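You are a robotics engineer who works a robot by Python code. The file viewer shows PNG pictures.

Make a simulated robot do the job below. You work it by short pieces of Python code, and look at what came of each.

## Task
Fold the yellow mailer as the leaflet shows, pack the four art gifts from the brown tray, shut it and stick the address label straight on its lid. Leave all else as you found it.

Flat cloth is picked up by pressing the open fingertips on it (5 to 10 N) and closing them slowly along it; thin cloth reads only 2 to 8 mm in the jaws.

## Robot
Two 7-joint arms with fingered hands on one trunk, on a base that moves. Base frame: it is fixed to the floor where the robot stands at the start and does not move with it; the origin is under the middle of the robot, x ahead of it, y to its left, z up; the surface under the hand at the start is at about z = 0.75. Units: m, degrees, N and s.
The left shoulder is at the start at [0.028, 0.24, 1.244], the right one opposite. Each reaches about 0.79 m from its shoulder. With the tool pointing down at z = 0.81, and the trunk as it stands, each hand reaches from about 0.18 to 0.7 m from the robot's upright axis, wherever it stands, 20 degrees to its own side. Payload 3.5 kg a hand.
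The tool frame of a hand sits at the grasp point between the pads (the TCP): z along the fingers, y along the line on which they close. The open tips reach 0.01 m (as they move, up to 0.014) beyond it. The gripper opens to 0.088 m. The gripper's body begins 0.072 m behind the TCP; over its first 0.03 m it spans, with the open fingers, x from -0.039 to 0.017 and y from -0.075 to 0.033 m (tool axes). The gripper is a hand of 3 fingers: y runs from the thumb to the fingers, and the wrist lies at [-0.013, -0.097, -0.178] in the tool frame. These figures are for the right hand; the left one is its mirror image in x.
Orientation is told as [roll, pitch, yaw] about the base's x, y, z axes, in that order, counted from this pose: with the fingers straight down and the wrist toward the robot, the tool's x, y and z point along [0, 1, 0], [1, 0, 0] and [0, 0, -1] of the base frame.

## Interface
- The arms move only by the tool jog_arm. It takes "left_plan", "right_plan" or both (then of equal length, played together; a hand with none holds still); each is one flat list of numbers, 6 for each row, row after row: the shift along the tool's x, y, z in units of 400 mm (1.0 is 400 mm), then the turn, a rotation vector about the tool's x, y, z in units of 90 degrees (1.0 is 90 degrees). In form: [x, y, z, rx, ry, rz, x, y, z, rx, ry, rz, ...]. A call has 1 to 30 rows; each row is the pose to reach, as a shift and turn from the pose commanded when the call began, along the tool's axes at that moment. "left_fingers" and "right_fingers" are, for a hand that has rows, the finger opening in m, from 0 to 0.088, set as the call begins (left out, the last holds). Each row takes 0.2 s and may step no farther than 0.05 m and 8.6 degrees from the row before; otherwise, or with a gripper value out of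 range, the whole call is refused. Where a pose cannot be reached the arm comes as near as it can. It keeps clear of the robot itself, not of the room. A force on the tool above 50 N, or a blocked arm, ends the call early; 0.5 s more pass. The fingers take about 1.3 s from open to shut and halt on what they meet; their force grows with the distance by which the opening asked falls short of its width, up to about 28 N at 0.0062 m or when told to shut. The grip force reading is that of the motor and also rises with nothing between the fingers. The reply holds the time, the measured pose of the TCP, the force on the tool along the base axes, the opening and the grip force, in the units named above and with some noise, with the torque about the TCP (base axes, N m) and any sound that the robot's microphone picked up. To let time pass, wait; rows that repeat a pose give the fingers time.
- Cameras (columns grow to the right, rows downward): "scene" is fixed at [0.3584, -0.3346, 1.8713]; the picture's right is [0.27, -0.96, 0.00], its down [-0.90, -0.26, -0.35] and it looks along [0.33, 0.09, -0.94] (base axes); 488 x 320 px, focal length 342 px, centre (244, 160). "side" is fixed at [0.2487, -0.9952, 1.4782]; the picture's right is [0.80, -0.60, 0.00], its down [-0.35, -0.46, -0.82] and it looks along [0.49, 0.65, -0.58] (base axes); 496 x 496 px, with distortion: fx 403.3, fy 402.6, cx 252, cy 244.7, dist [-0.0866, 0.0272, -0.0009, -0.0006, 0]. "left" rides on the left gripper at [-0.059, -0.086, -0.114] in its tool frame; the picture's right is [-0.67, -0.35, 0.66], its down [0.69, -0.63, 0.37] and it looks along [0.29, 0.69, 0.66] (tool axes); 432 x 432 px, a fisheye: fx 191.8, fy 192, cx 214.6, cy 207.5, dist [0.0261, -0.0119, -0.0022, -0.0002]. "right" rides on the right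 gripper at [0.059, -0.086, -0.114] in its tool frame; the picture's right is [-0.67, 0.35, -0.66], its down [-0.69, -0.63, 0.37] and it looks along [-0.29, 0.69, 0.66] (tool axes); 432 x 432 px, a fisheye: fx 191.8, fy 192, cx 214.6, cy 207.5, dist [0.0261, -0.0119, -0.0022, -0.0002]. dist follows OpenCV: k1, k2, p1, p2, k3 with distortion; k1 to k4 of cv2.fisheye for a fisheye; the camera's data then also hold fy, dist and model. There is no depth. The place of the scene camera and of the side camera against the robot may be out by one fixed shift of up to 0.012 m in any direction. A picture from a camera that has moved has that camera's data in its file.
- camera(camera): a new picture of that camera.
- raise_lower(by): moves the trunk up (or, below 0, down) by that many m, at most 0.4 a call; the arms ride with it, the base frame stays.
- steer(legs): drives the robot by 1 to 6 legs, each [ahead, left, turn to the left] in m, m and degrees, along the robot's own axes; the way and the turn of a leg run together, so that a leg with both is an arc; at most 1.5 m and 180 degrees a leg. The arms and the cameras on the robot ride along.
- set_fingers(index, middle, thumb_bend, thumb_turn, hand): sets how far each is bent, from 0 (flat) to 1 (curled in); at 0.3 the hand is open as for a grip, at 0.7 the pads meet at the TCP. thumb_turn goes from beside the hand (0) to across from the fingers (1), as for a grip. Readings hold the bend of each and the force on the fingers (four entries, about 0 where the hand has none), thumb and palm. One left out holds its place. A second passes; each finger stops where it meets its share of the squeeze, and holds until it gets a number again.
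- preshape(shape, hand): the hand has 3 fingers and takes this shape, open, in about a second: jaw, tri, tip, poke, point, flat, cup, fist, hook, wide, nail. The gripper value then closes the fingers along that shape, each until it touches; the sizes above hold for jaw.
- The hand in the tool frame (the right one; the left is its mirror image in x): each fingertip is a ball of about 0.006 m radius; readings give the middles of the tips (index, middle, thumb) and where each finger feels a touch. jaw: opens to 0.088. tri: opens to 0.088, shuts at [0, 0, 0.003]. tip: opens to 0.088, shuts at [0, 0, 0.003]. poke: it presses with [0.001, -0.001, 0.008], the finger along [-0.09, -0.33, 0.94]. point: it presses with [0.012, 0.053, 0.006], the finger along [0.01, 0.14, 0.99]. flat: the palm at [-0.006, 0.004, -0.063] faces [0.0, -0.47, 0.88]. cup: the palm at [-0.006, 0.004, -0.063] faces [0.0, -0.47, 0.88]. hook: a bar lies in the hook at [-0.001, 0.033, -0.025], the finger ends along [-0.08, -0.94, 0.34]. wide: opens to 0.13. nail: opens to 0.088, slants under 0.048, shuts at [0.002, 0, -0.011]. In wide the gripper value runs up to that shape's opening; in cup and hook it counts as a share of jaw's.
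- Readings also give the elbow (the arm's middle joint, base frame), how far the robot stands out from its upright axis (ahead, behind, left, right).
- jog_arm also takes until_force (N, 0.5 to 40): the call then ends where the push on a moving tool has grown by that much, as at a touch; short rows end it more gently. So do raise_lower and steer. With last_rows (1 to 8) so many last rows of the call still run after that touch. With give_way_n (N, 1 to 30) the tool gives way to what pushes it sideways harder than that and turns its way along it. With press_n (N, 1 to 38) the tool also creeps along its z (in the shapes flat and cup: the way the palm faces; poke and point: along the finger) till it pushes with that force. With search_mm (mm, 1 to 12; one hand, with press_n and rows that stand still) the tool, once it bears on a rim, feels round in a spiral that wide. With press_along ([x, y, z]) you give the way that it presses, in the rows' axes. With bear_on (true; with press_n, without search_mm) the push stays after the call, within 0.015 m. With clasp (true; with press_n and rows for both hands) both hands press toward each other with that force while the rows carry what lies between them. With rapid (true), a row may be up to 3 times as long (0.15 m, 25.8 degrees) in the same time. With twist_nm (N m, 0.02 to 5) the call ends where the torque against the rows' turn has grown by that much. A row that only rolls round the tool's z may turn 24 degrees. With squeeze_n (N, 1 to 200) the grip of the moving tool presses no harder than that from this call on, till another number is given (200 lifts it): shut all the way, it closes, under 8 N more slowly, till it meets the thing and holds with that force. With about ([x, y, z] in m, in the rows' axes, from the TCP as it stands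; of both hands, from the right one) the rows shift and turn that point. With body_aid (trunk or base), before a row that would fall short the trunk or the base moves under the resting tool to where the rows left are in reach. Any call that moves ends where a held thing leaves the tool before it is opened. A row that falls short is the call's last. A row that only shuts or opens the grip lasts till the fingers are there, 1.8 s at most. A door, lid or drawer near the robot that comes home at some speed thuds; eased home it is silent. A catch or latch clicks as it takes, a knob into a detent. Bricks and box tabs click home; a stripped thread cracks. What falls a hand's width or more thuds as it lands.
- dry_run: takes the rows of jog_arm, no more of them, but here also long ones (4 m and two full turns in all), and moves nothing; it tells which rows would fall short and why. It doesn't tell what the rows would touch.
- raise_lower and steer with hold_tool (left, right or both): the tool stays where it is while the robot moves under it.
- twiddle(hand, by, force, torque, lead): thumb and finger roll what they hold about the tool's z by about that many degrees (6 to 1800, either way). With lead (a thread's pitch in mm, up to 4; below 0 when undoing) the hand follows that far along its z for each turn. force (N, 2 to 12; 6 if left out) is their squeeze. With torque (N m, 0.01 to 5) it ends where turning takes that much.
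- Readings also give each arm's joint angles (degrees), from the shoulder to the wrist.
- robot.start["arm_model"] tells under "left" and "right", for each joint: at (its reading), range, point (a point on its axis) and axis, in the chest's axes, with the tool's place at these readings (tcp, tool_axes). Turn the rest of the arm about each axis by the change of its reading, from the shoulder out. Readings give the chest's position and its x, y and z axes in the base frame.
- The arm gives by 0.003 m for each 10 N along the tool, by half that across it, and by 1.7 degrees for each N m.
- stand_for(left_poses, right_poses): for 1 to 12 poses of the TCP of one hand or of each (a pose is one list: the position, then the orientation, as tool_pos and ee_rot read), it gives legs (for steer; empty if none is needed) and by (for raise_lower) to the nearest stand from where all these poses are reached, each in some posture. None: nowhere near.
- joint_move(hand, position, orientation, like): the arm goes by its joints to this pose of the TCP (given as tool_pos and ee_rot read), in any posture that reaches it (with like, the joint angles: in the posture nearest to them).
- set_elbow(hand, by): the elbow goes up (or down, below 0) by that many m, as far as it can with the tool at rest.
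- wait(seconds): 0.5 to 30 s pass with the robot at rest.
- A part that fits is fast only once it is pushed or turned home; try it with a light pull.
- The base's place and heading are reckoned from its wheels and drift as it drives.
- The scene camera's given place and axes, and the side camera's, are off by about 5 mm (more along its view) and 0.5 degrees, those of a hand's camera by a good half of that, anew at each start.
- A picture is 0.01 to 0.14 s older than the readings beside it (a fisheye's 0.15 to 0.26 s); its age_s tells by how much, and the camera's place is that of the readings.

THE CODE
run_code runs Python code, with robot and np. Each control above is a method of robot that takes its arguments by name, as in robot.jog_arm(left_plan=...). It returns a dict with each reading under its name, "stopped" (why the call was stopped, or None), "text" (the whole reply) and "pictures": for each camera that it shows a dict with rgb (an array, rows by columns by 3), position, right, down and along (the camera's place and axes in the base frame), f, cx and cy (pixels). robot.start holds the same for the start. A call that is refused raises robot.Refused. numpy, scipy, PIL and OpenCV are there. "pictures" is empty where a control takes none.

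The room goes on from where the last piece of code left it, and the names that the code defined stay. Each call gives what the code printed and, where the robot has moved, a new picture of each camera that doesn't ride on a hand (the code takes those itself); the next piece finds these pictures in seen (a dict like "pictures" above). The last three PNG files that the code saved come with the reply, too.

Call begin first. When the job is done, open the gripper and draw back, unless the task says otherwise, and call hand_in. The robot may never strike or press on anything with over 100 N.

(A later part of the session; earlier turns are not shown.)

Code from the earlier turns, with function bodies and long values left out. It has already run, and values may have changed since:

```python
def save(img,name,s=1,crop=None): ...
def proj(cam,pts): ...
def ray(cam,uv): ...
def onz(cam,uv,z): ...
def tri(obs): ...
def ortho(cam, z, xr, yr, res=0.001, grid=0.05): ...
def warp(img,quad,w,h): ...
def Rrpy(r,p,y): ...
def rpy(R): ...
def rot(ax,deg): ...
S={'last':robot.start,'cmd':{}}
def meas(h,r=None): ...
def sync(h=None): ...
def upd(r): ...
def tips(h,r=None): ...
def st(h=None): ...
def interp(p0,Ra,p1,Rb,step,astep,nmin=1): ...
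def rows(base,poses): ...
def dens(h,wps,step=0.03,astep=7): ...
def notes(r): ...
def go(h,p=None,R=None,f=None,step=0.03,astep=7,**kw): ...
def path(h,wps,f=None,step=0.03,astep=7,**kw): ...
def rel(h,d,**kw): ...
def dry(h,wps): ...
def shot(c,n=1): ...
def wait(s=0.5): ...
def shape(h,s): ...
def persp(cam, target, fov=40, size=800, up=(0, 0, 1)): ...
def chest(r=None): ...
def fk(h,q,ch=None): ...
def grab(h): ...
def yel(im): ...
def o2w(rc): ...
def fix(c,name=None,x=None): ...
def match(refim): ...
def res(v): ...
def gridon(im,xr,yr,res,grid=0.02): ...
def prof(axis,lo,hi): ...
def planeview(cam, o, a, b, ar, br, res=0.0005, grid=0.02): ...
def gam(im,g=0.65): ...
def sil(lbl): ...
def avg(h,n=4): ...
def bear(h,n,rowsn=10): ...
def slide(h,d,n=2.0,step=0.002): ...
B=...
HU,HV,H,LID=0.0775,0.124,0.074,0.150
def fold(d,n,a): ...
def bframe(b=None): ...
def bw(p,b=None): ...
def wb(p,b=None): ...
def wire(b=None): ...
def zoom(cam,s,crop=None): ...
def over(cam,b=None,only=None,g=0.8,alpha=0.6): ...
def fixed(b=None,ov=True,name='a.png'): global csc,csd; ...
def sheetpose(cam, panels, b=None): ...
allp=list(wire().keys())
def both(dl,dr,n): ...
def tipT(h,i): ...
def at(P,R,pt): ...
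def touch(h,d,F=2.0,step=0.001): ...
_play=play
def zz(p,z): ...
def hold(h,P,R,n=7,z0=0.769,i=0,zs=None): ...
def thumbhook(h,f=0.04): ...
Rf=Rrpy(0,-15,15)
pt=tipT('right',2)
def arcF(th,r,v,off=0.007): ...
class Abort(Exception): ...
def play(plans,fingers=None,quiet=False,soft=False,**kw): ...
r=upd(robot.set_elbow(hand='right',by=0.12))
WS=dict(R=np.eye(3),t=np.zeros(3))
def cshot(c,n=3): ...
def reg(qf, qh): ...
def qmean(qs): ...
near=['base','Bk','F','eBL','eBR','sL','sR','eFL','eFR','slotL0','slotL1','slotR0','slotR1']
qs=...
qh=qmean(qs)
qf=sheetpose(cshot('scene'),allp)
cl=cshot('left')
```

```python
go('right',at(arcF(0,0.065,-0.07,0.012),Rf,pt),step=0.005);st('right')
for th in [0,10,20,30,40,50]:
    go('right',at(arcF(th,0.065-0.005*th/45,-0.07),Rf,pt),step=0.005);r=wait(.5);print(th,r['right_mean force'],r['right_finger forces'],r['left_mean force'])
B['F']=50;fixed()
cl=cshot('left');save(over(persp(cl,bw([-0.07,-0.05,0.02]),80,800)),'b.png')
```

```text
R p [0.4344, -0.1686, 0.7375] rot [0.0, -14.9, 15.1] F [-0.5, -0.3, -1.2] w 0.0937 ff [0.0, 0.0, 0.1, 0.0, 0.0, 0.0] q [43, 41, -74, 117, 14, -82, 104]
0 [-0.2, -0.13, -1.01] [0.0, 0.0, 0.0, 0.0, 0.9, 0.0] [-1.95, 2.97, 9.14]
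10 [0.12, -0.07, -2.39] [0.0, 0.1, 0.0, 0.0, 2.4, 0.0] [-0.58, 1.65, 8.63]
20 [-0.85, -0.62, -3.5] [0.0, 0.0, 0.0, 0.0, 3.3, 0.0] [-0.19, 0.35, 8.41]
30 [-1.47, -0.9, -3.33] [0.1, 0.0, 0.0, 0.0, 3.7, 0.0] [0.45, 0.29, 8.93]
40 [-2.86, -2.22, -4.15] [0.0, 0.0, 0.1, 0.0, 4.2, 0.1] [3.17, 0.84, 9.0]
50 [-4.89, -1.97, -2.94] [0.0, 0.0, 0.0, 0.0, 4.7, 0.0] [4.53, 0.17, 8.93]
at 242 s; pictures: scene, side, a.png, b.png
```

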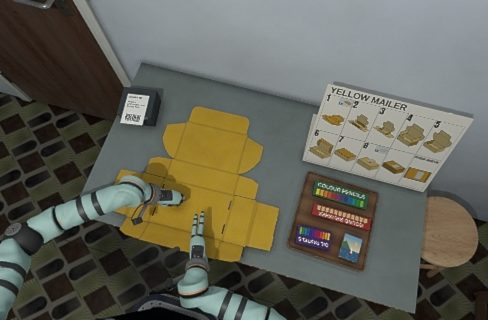

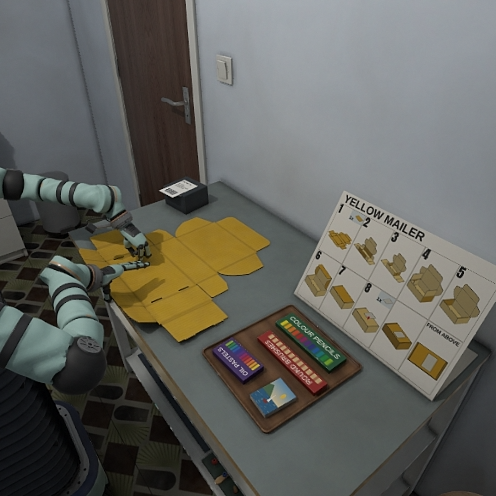

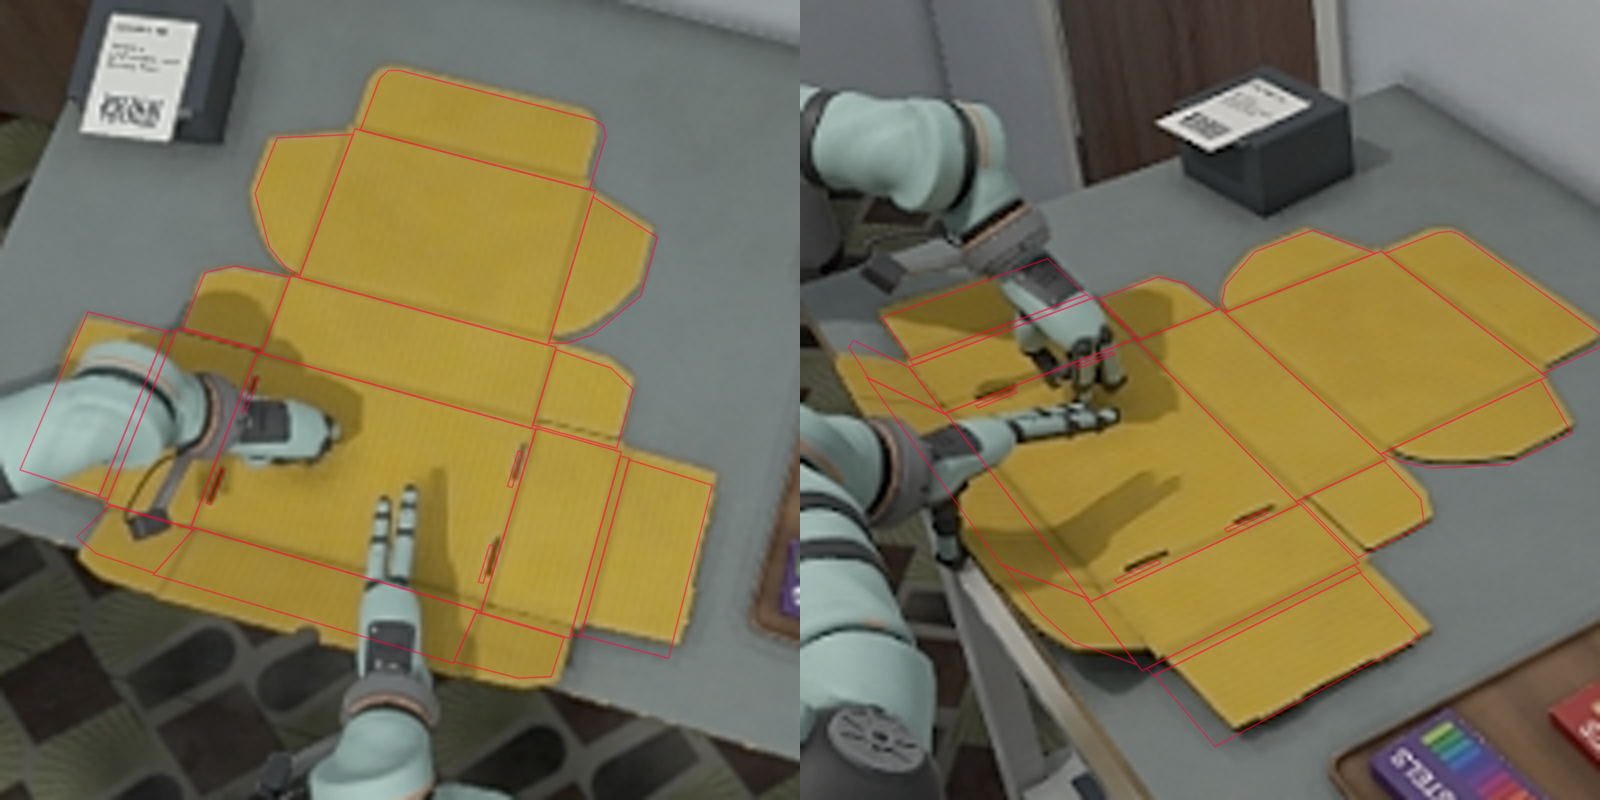

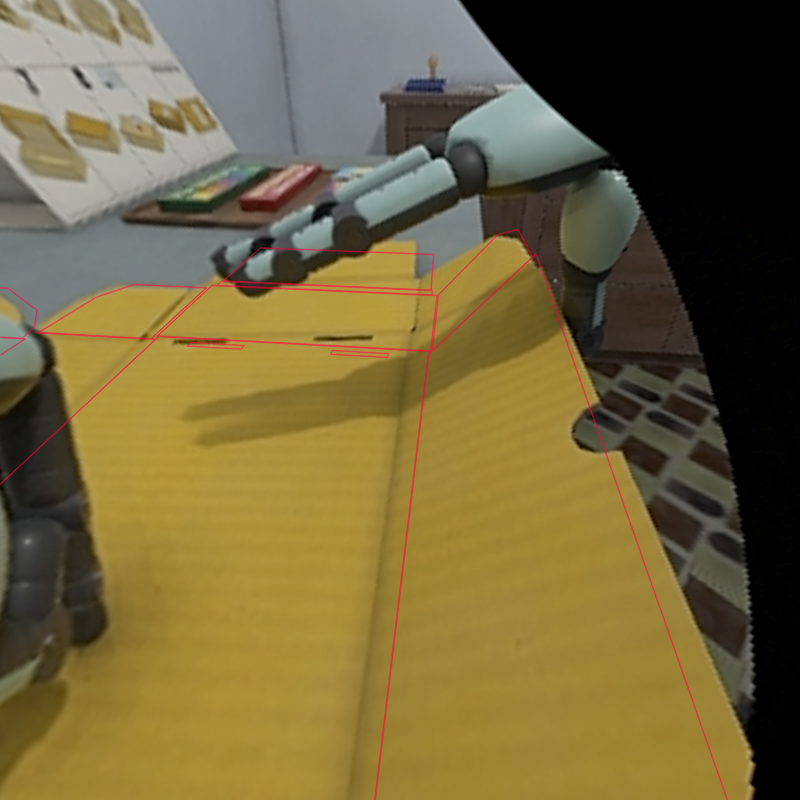

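```python
for th in [40,30,20,10,0]:
    go('right',at(arcF(th,0.066,-0.07),Rf,pt),step=0.005);r=wait(.5);print(th,r['right_mean force'],r['right_finger forces'],r['left_mean force'])
q=sheetpose(cshot('scene'),[k for k in allp if k not in('F','eFL','eFR')]);print(q);B.update(q)
B['F']=20;fixed()
cl=cshot('left');save(over(persp(cl,bw([-0.07,-0.05,0.02]),80,800)),'b.png')
```

```text
40 [-0.08, 0.17, -3.56] [0.0, 0.0, 0.0, 0.0, 3.1, 0.0] [1.06, -0.27, 7.19]
30 [0.12, 0.3, -2.94] [0.0, 0.0, 0.1, 0.0, 2.7, 0.1] [-0.17, 0.54, 7.28]
20 [-0.07, -0.4, -1.87] [0.0, 0.1, 0.0, 0.1, 1.5, 0.1] [-0.01, 0.36, 7.55]
10 [0.3, -0.02, -0.1] [0.0, 0.0, 0.1, 0.1, 0.0, 0.0] [0.08, 0.95, 8.01]
0 [0.28, -0.08, 0.05] [0.0, 0.0, 0.0, 0.0, 0.0, 0.0] [-0.42, 1.23, 7.88]
{'x': np.float64(0.5523), 'y': np.float64(-0.1071), 'yaw': np.float64(1.69)}
at 250 s; pictures: scene, side, a.png, b.png
```

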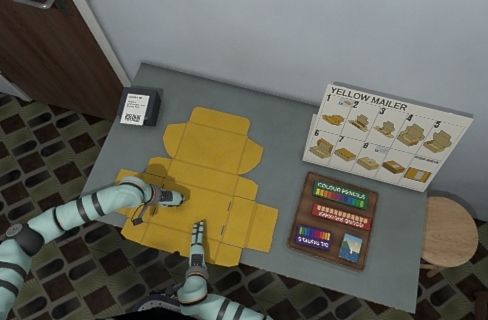

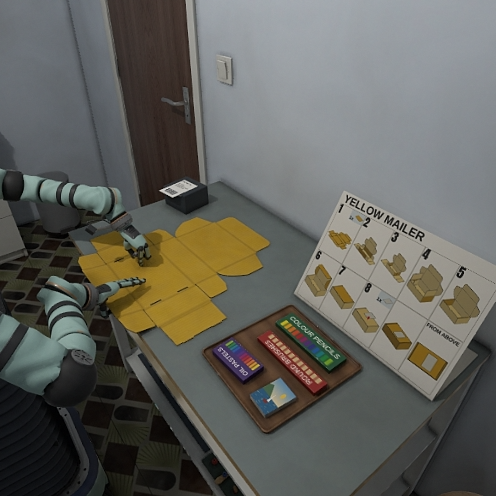

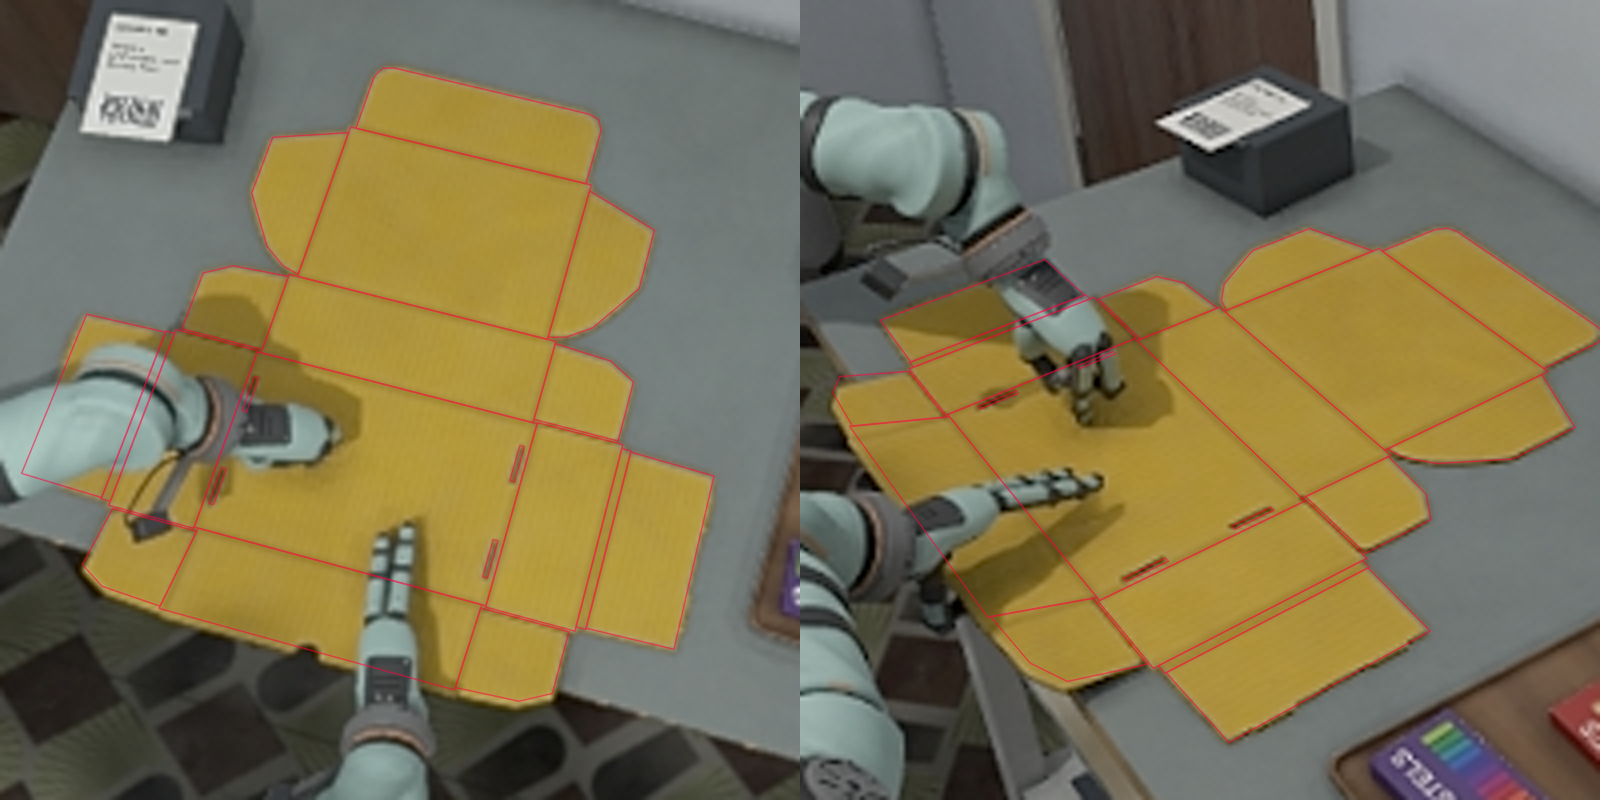

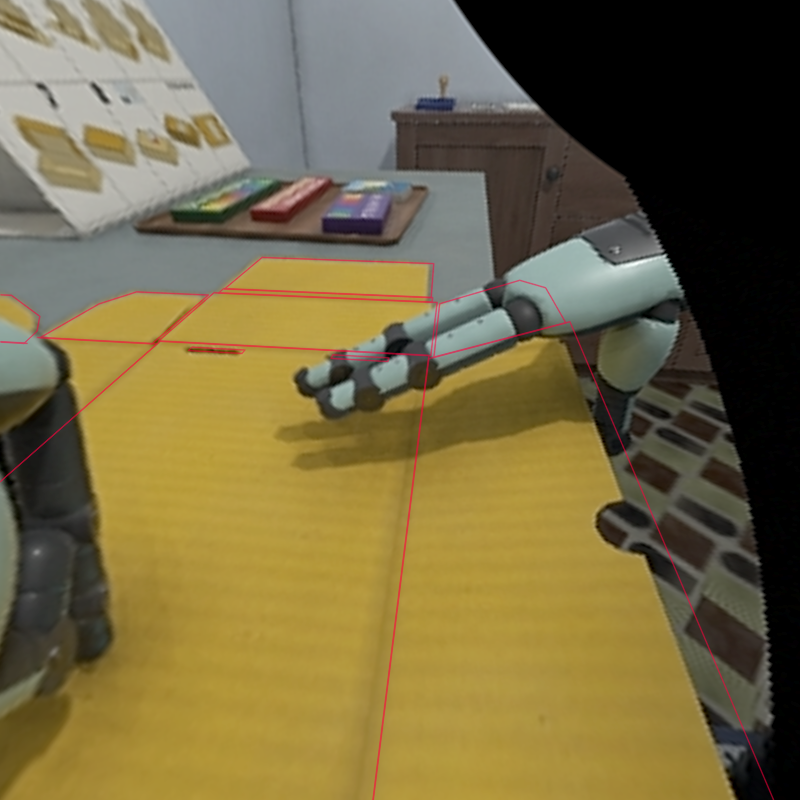

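```python
B['F']=13
rel('left',[0,0,0.04])
R=Rrpy(0,0,-55);P_=bw([0.112,0.02,0]);pl=tipT('left',0)
try:
    hold('left',P_,R,12,zs=0.80)
except Abort as e: print(e)
st();print(S['last']['left_elbow'],np.round(wb(fk('left',S['last']['left_joint angles'])[2]),3))
fixed()
```

```text
>> stopped in row 10 (left hand): touch
hold left [ 0.6622 -0.0818  0.7603] [0.1, 0.4, 12.4]
L p [0.6647, -0.0814, 0.7615] rot [-0.5, -0.3, -55.1] F [0.1, 0.4, 12.4] w 0.0 ff [12.6, 0.0, 0.1, 0.0, 0.0, 0.0] q [74, 11, -46, 26, 94, -55, -28]
R p [0.434, -0.1705, 0.7407] rot [0.0, -15.0, 15.0] F [1.1, 0.3, -0.2] w 0.0938 ff [0.0, 0.0, 0.0, 0.0, 0.1, 0.1] q [44, 42, -74, 118, 15, -82, 105]
[0.356, 0.1035, 1.0167] [[-0.485  0.19   0.378]
 [-0.462  0.252  0.389]
 [-0.381  0.248  0.348]
 [-0.188  0.213  0.267]
 [-0.101  0.196  0.231]
 [ 0.07   0.111  0.189]
 [ 0.088  0.083  0.145]]
at 258 s; pictures: scene, side, a.png
```

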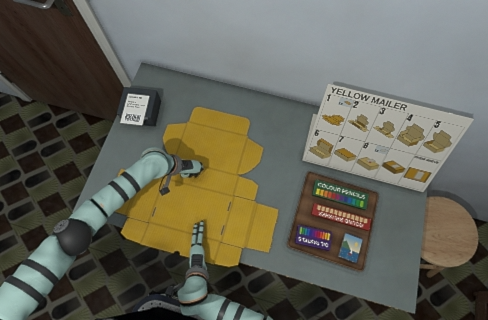

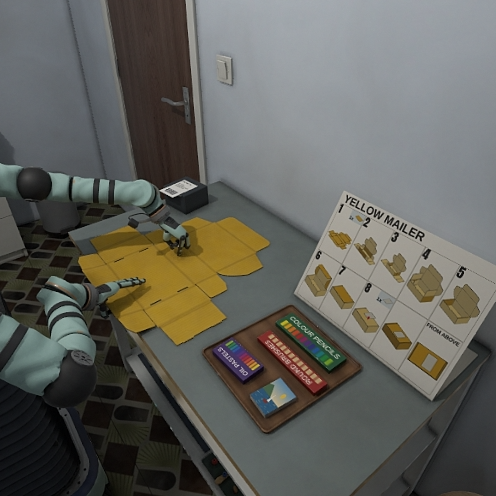

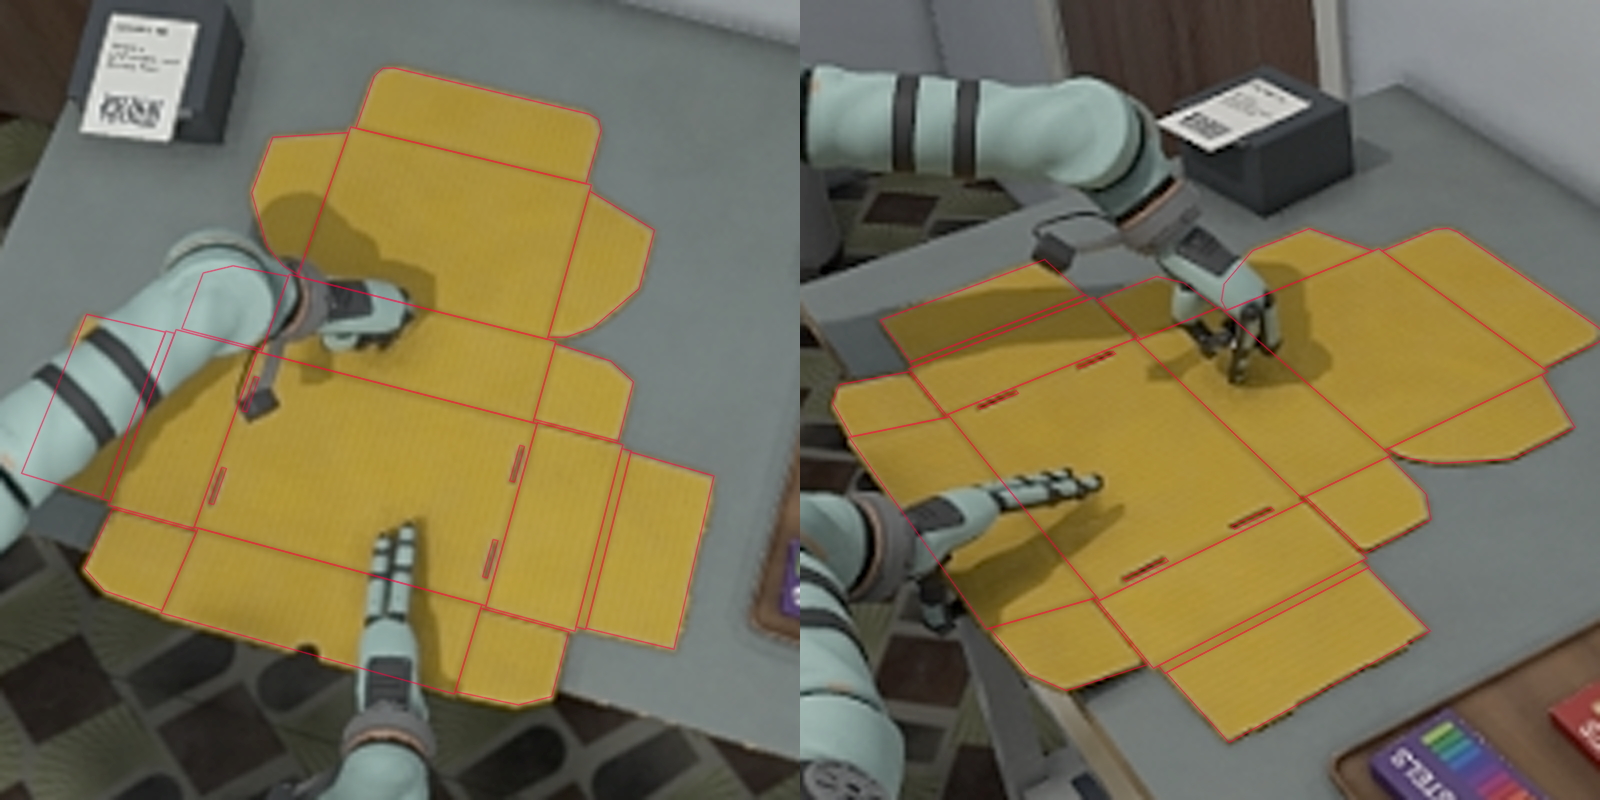

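```python
def pageP(th,phi,r=0.063,v=-0.06):
    d,n=fold(np.array([-1.,0,0]),np.array([0,0,1.]),th);C=np.array([HU,v,0])+d*2*HU
    d2,n2=fold(d,n,phi);return bw(C+d2*r-n2*0.007)
for th,phi in [(0,10),(8,18),(16,20),(24,20),(32,20),(38,20),(44,20)]:
    go('right',at(pageP(th,phi),Rf,pt),step=0.008);r=wait(.5);print(th,r['right_mean force'],r['right_finger forces'],r['left_mean force'])
    if r['right_finger forces'][4]>4: break
Bp=dict(B);Bp.update(pitch=44,Bk=44,F=20);c=bw([HU,0,0]);o=c+rot('z',B['yaw'])@rot('y',44)@np.array([-HU,0,0]);Bp.update(x=o[0],y=o[1],z=o[2])
fixed(Bp)
```

```text
0 [0.09, -0.32, -0.21] [0.0, 0.0, 0.0, 0.1, 0.1, 0.1] [-2.19, -0.16, 11.08]
8 [0.17, -0.12, -1.08] [0.0, 0.0, 0.0, 0.0, 1.0, 0.1] [-2.58, 0.18, 11.5]
16 [-0.47, 0.4, -1.8] [0.1, 0.1, 0.0, 0.0, 1.5, 0.0] [-2.86, 0.54, 11.03]
24 [-0.26, 0.02, -1.82] [0.0, 0.0, 0.0, 0.0, 1.4, 0.0] [-3.23, 0.99, 12.22]
32 [-0.66, 0.25, -1.5] [0.0, 0.1, 0.0, 0.0, 1.4, 0.0] [-2.81, 1.43, 12.62]
38 [-0.67, -0.63, -0.62] [0.0, 0.0, 0.1, 0.0, 1.3, 0.1] [-3.43, 2.08, 12.38]
44 [-0.9, 0.15, -0.8] [0.0, 0.0, 0.0, 0.0, 1.3, 0.0] [-1.98, 3.53, 12.79]
at 270 s; pictures: scene, side, a.png
```

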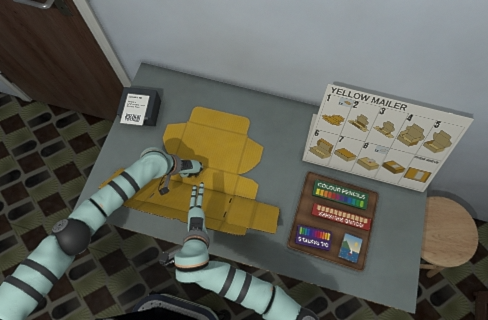

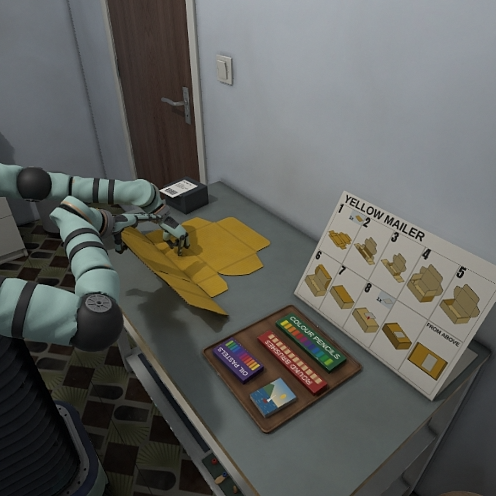

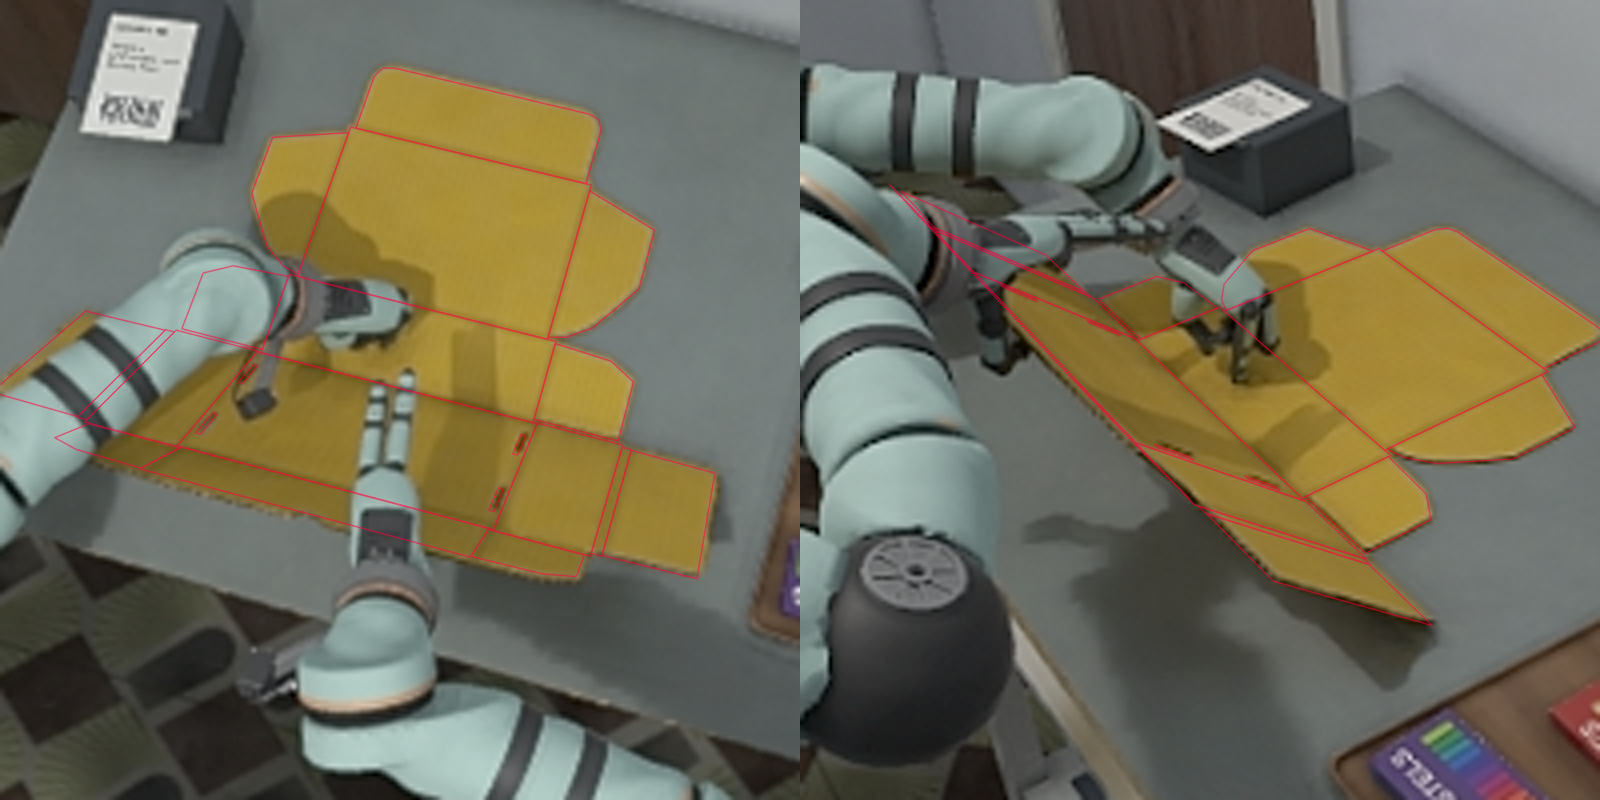

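```python
for th,phi in [(47,20),(50,20)]:
    go('right',at(pageP(th,phi),Rf,pt),step=0.005);r=wait(.5);print(th,r['right_mean force'],r['right_finger forces'],r['left_mean force'])
    if r['right_finger forces'][4]>2: break
for th,phi in [(40,18),(30,16),(24,14),(18,13),(12,12)]:
    go('right',at(pageP(th,phi),Rf,pt),step=0.008);r=wait(.5);print(th,r['right_mean force'],r['right_finger forces'],r['left_mean force'])
def paged(th,**k):
    Bp=dict(B);Bp.update(pitch=th,Bk=th,**k);c=bw([HU,0,0]);o=c+rot('z',B['yaw'])@rot('y',th)@np.array([-HU,0,0]);Bp.update(x=o[0],y=o[1],z=o[2]);return Bp
fixed(paged(18))
```

```text
47 [-0.75, -0.75, -0.62] [0.1, 0.0, 0.0, 0.0, 1.3, 0.0] [-0.92, 2.74, 12.14]
50 [-1.07, -0.01, -1.17] [0.0, 0.0, 0.0, 0.1, 1.9, 0.0] [0.12, 2.32, 11.6]
40 [-0.58, -0.39, -0.37] [0.1, 0.0, 0.0, 0.1, 0.6, 0.0] [0.41, 1.72, 11.38]
30 [-0.42, 0.05, -0.11] [0.0, 0.0, 0.0, 0.0, 0.3, 0.0] [-1.2, 1.69, 11.88]
24 [0.26, -0.17, -0.05] [0.0, 0.0, 0.0, 0.0, 0.0, 0.1] [-0.84, 2.14, 11.77]
18 [-0.2, -0.12, 0.23] [0.1, 0.0, 0.0, 0.1, 0.0, 0.1] [-0.57, 2.05, 11.55]
12 [-0.31, -0.6, -0.05] [0.1, 0.0, 0.0, 0.0, 0.1, 0.0] [-0.31, 2.52, 11.64]
at 282 s; pictures: scene, side, a.png
```

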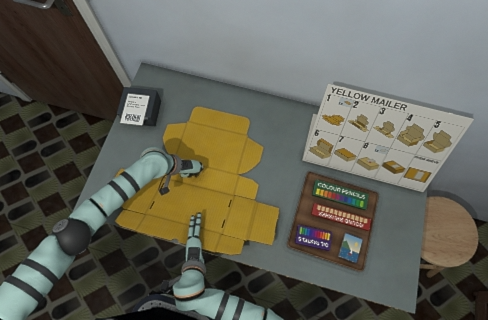

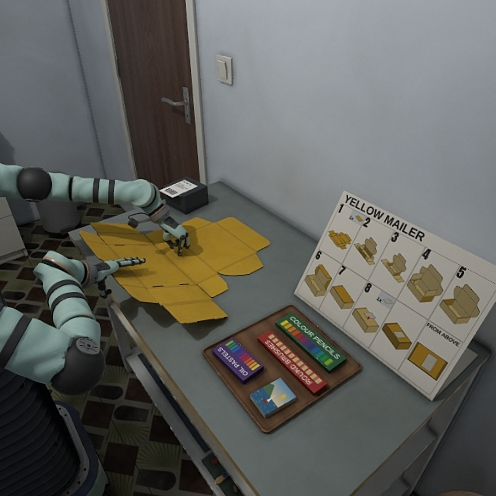

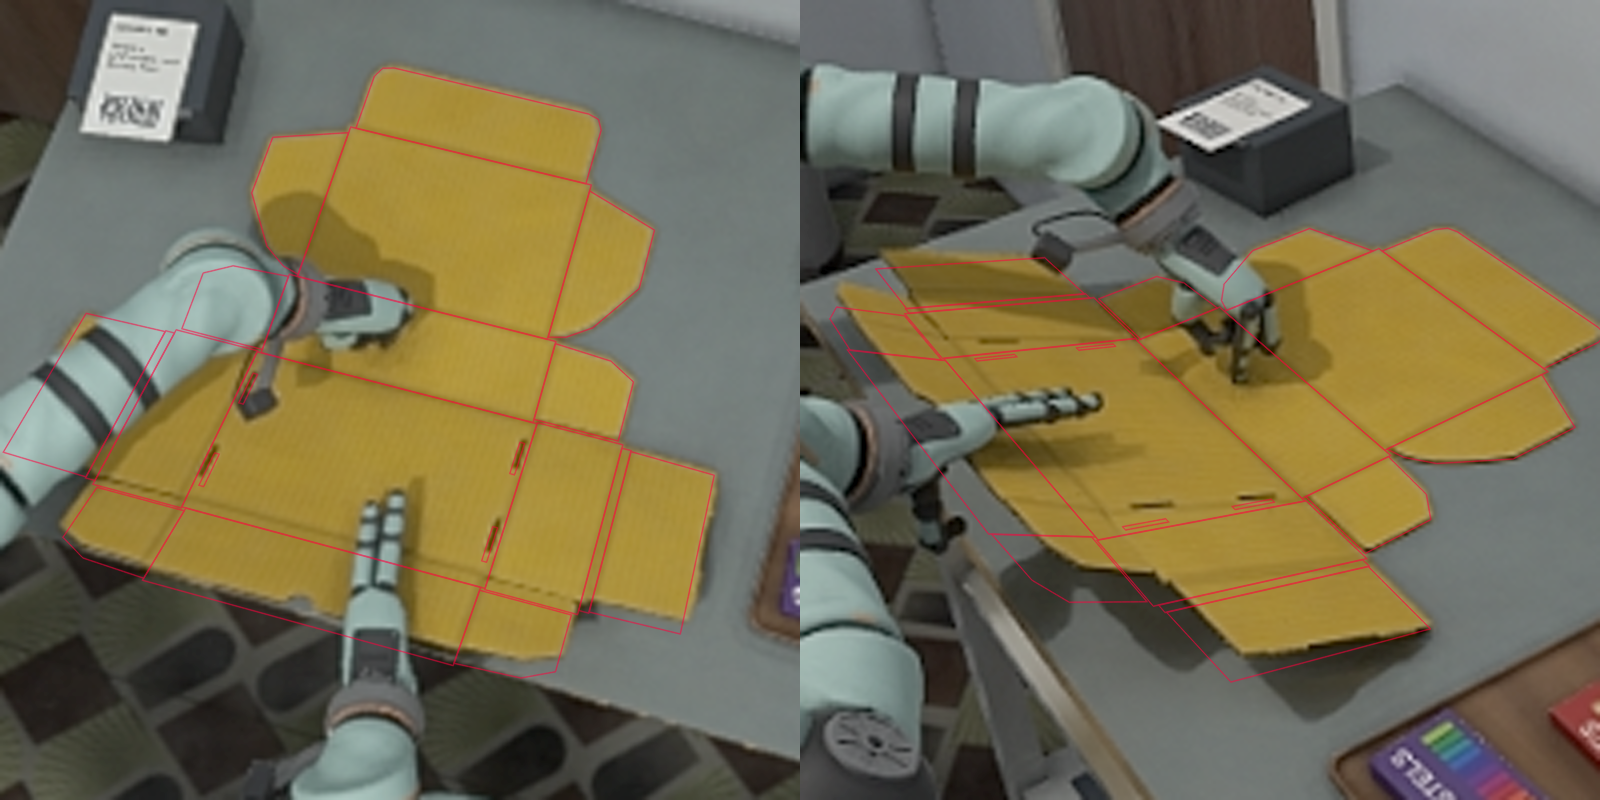

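```python
path('right',[(at([0.375,-0.17,0.79],Rf,pt),Rf),(at([0.36,-0.19,0.80],Rf,pt),Rf)],step=0.01);wait(.5);st('right')
fixed(paged(25),name='b.png')
```

```text
R p [0.3859, -0.1815, 0.7973] rot [0.0, -15.0, 15.0] F [0.2, 0.5, 0.4] w 0.0938 ff [0.1, 0.1, 0.1, 0.0, 0.0, 0.1] q [40, 46, -71, 134, 22, -97, 107]
at 285 s; pictures: scene, side, b.png
```

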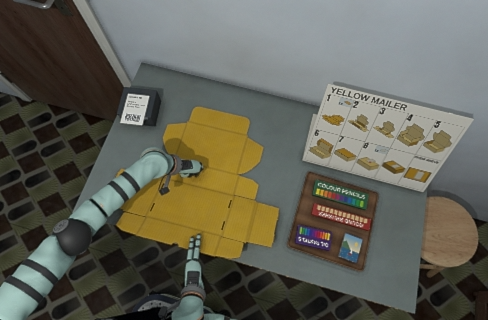

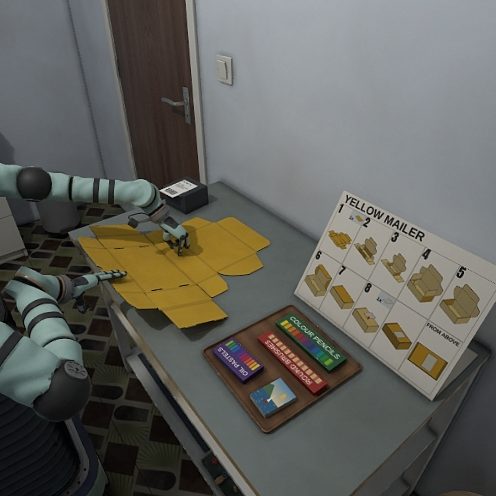

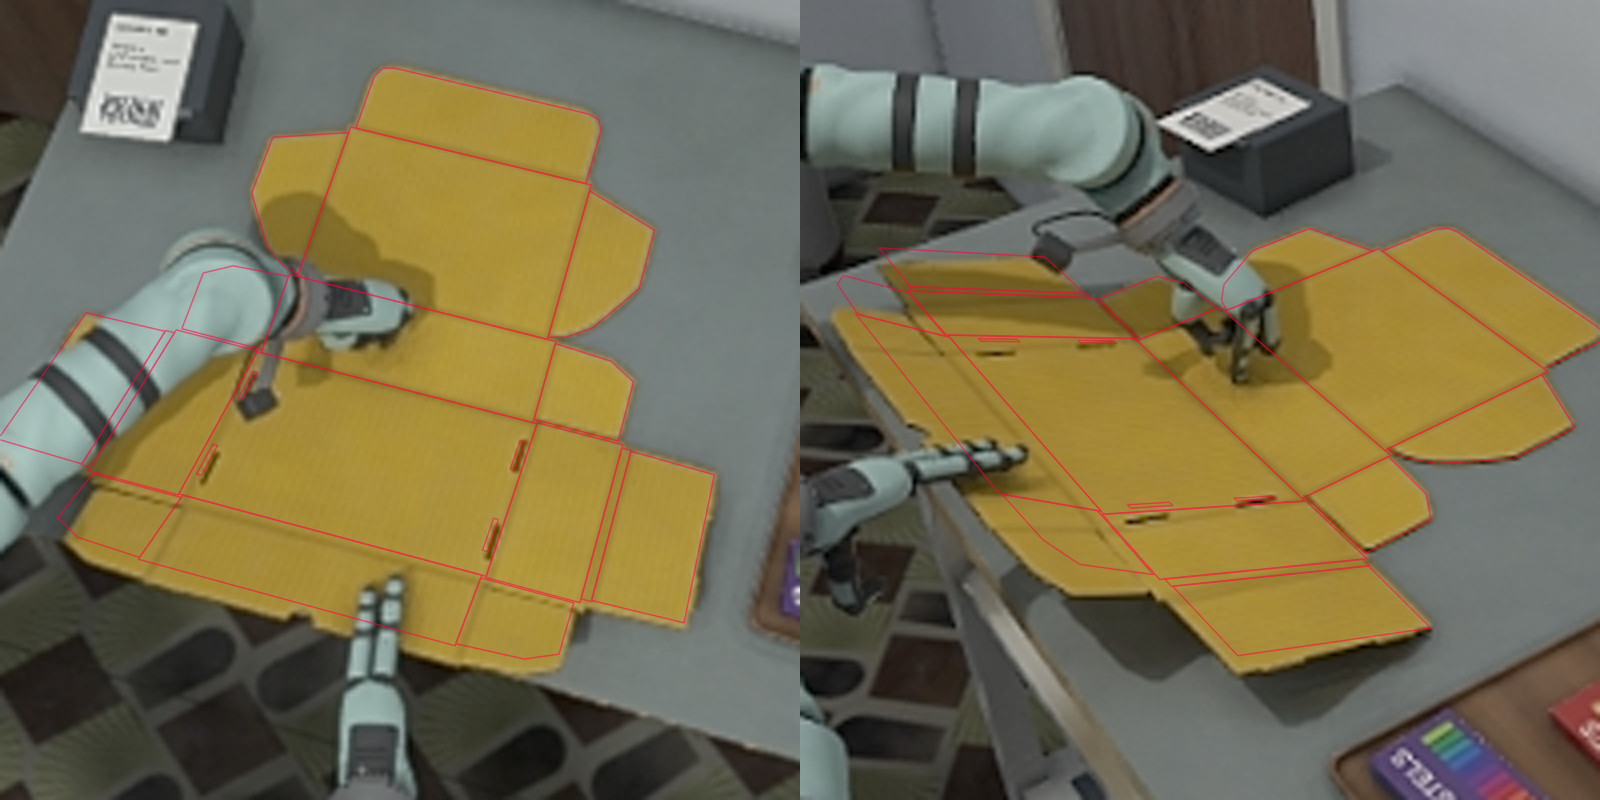

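```python
rel('right',[0,-0.01,0.06],step=0.01)
rel('left',[0,0,0.012],step=0.003);rel('left',[0,0,0.07],step=0.01);wait(1)
fixed(paged(25))
```

```text
at 291 s; pictures: scene, side, a.png
```

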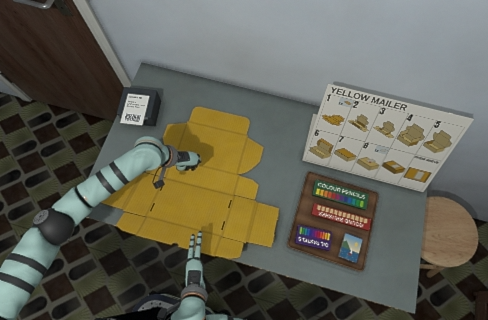

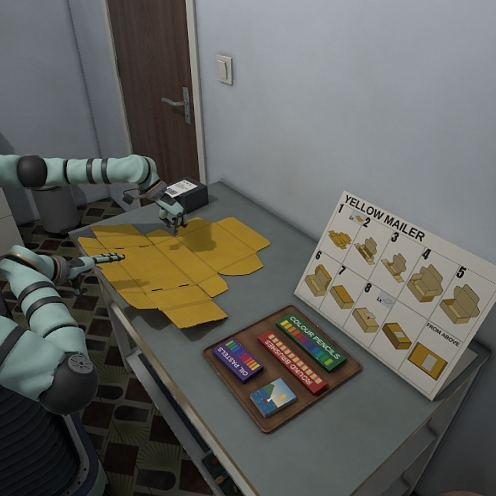

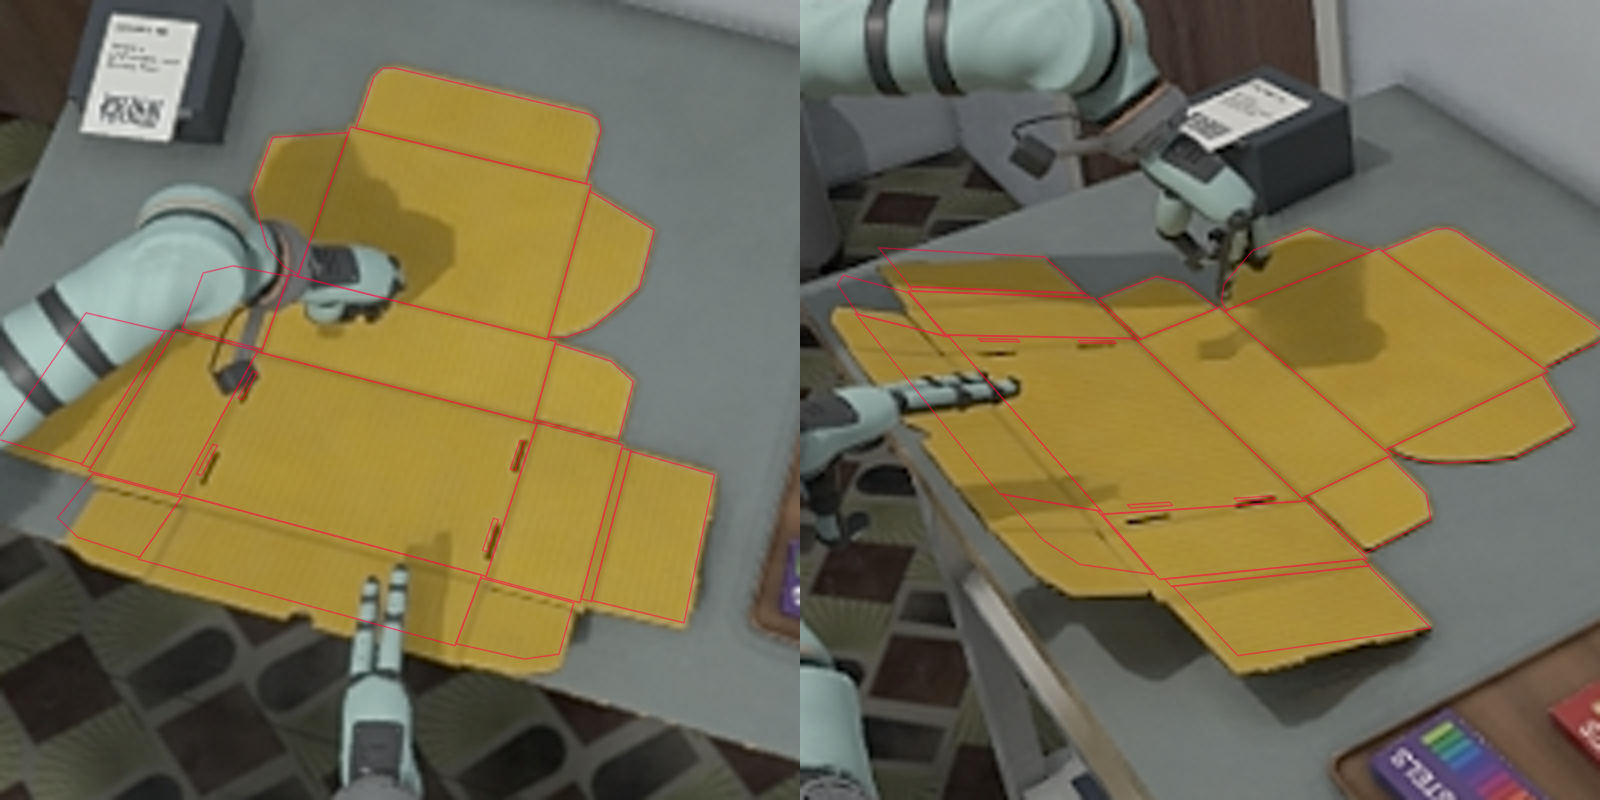

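```python
R=Rrpy(0,0,-85);P_=bw([-0.015,0.025,0]);pl=tipT('left',0)
path('left',[(at(zz(P_,0.84),R,pl),R),(at(zz(P_,0.795),R,pl),R)])
go('left',at(zz(P_,0.768),R,pl),step=0.003);touch('left',[0,0,-0.014]);bear('left',16,14);avg('left',1)
B.update(F=8,Bk=19)
flatp=['base','sL','sR','pL','pR','iL','iR','slotL0','slotL1','slotR0','slotR1']
q=sheetpose(cshot('scene'),['iL','iR','slotL0','slotL1','slotR0','slotR1']);print(q);B.update(q)
fixed()
```

```text
>> stopped in row 10 (left hand): touch
left avg p [ 0.5389 -0.0837  0.7621] F [-2.66  2.24 15.32] cmd [ 0.5394 -0.0845  0.7573] ff [15.6, 0.0, 0.0, 0.1, 0.0, 0.0] tips [[0.5366, -0.084, 0.7602], [0.5466, -0.0804, 0.8034], [0.5337, -0.0811, 0.7958]]
{'x': np.float64(0.5525), 'y': np.float64(-0.108), 'yaw': np.float64(1.99)}
at 302 s; pictures: scene, side, a.png
```

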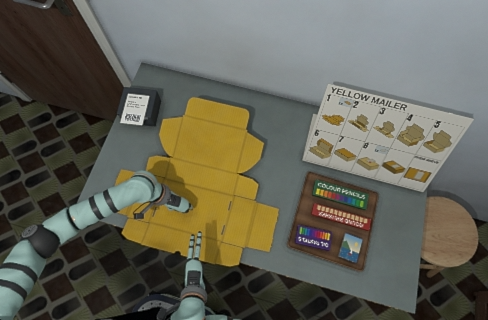

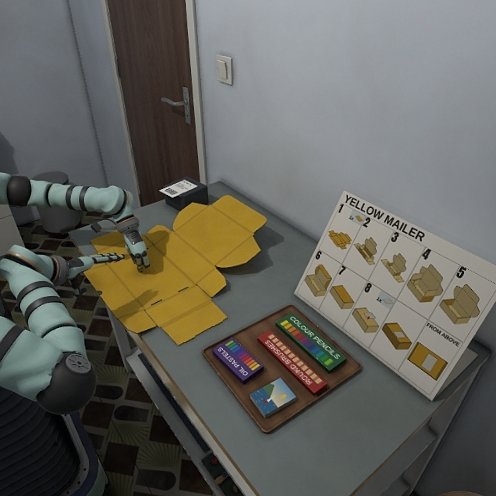

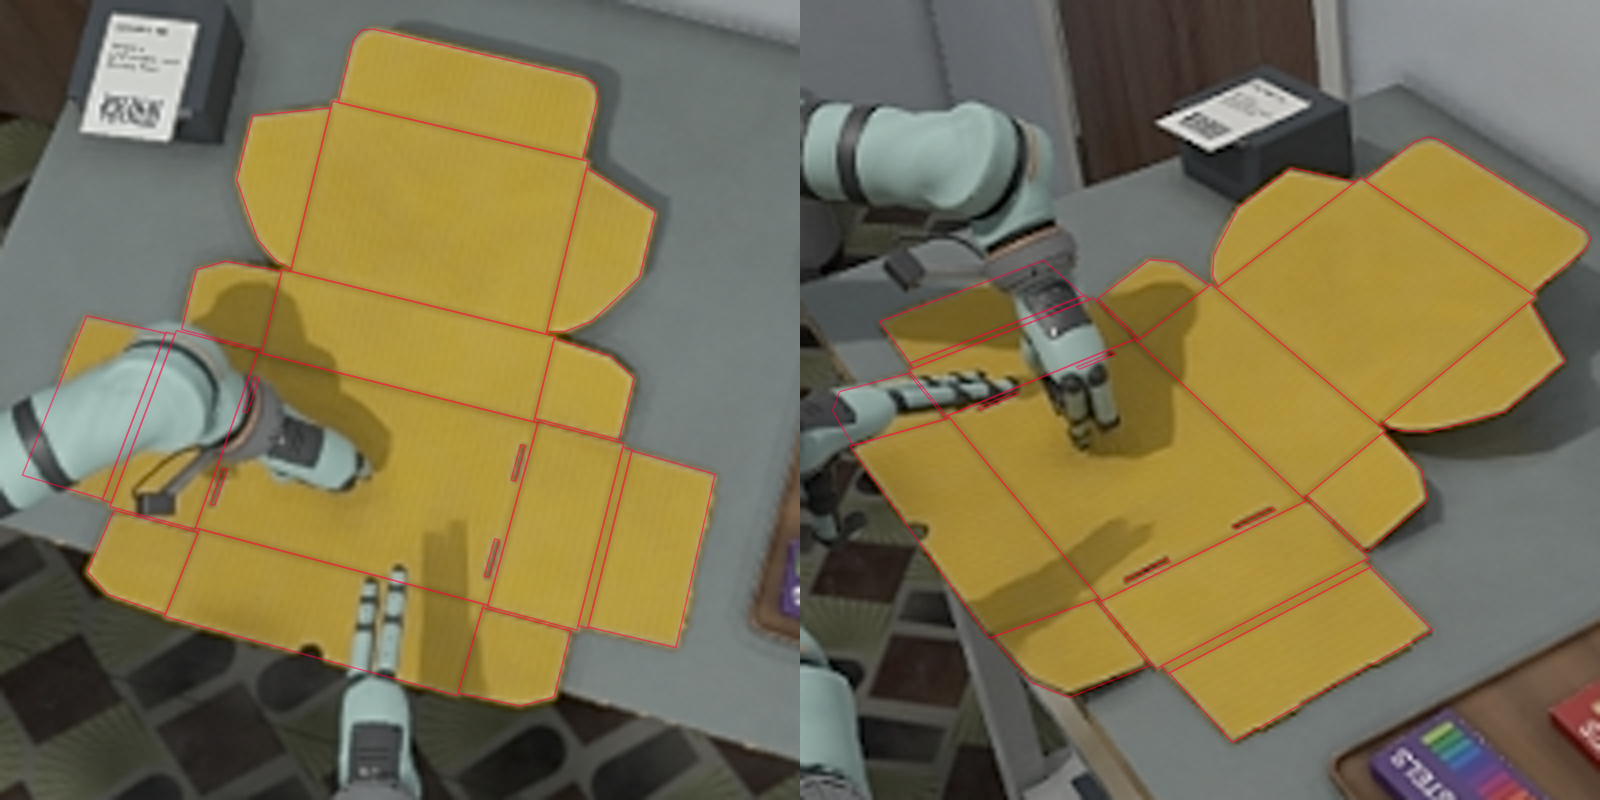

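```python
Rf=Rrpy(0,-15,10)
path('right',[(at([0.378,-0.168,0.82],Rf,pt),Rf),(at([0.378,-0.168,0.745],Rf,pt),Rf),(at(arcF(8,0.065,-0.055,0.012),Rf,pt),Rf)],step=0.01)
for th in [15,30,45,60,75,90,100,108,115]:
    go('right',at(arcF(th,max(0.058,0.065-0.005*th/45),-0.055),Rf,pt),step=0.006);r=wait(.5);print(th,r['right_mean force'],r['right_finger forces'][4],r['left_mean force'],r['left_finger forces'])
    if r['right_finger forces'][4]>9: break
B['F']=th;fixed()
cl=cshot('left');save(over(persp(cl,bw([-0.04,-0.05,0.03]),80,800)),'b.png')
```

```text
15 [-0.41, -0.15, -1.34] 1.4 [-3.57, 5.19, 16.52] [16.4, 0.0, 0.0, 0.0, 0.1, 0.0]
30 [-1.95, -0.3, -3.8] 3.9 [-0.46, 3.51, 15.92] [14.4, 0.1, 0.1, 0.0, 0.0, 0.1]
45 [-3.07, -0.17, -3.88] 5.0 [0.95, 1.11, 14.58] [16.8, 0.0, 0.1, 0.0, 0.1, 0.0]
60 [-4.75, -0.09, -1.6] 4.7 [1.12, 1.54, 16.59] [16.6, 0.0, 0.0, 0.1, 0.1, 0.0]
75 [-4.79, -0.56, -0.49] 4.3 [1.25, 1.25, 16.26] [16.3, 0.0, 0.0, 0.0, 0.0, 0.1]
90 [-3.79, -0.54, -0.92] 4.1 [1.57, 0.18, 16.9] [17.1, 0.1, 0.0, 0.1, 0.1, 0.0]
100 [-4.54, -0.34, 0.82] 4.1 [2.2, -0.61, 16.26] [16.1, 0.0, 0.0, 0.0, 0.0, 0.0]
108 [-4.14, -0.64, 1.09] 4.2 [2.66, -1.41, 14.93] [14.9, 0.0, 0.1, 0.0, 0.0, 0.0]
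115 [-4.4, -0.45, 1.22] 4.2 [1.84, -0.61, 16.8] [16.8, 0.0, 0.0, 0.0, 0.0, 0.1]
at 319 s; pictures: scene, side, a.png, b.png
```

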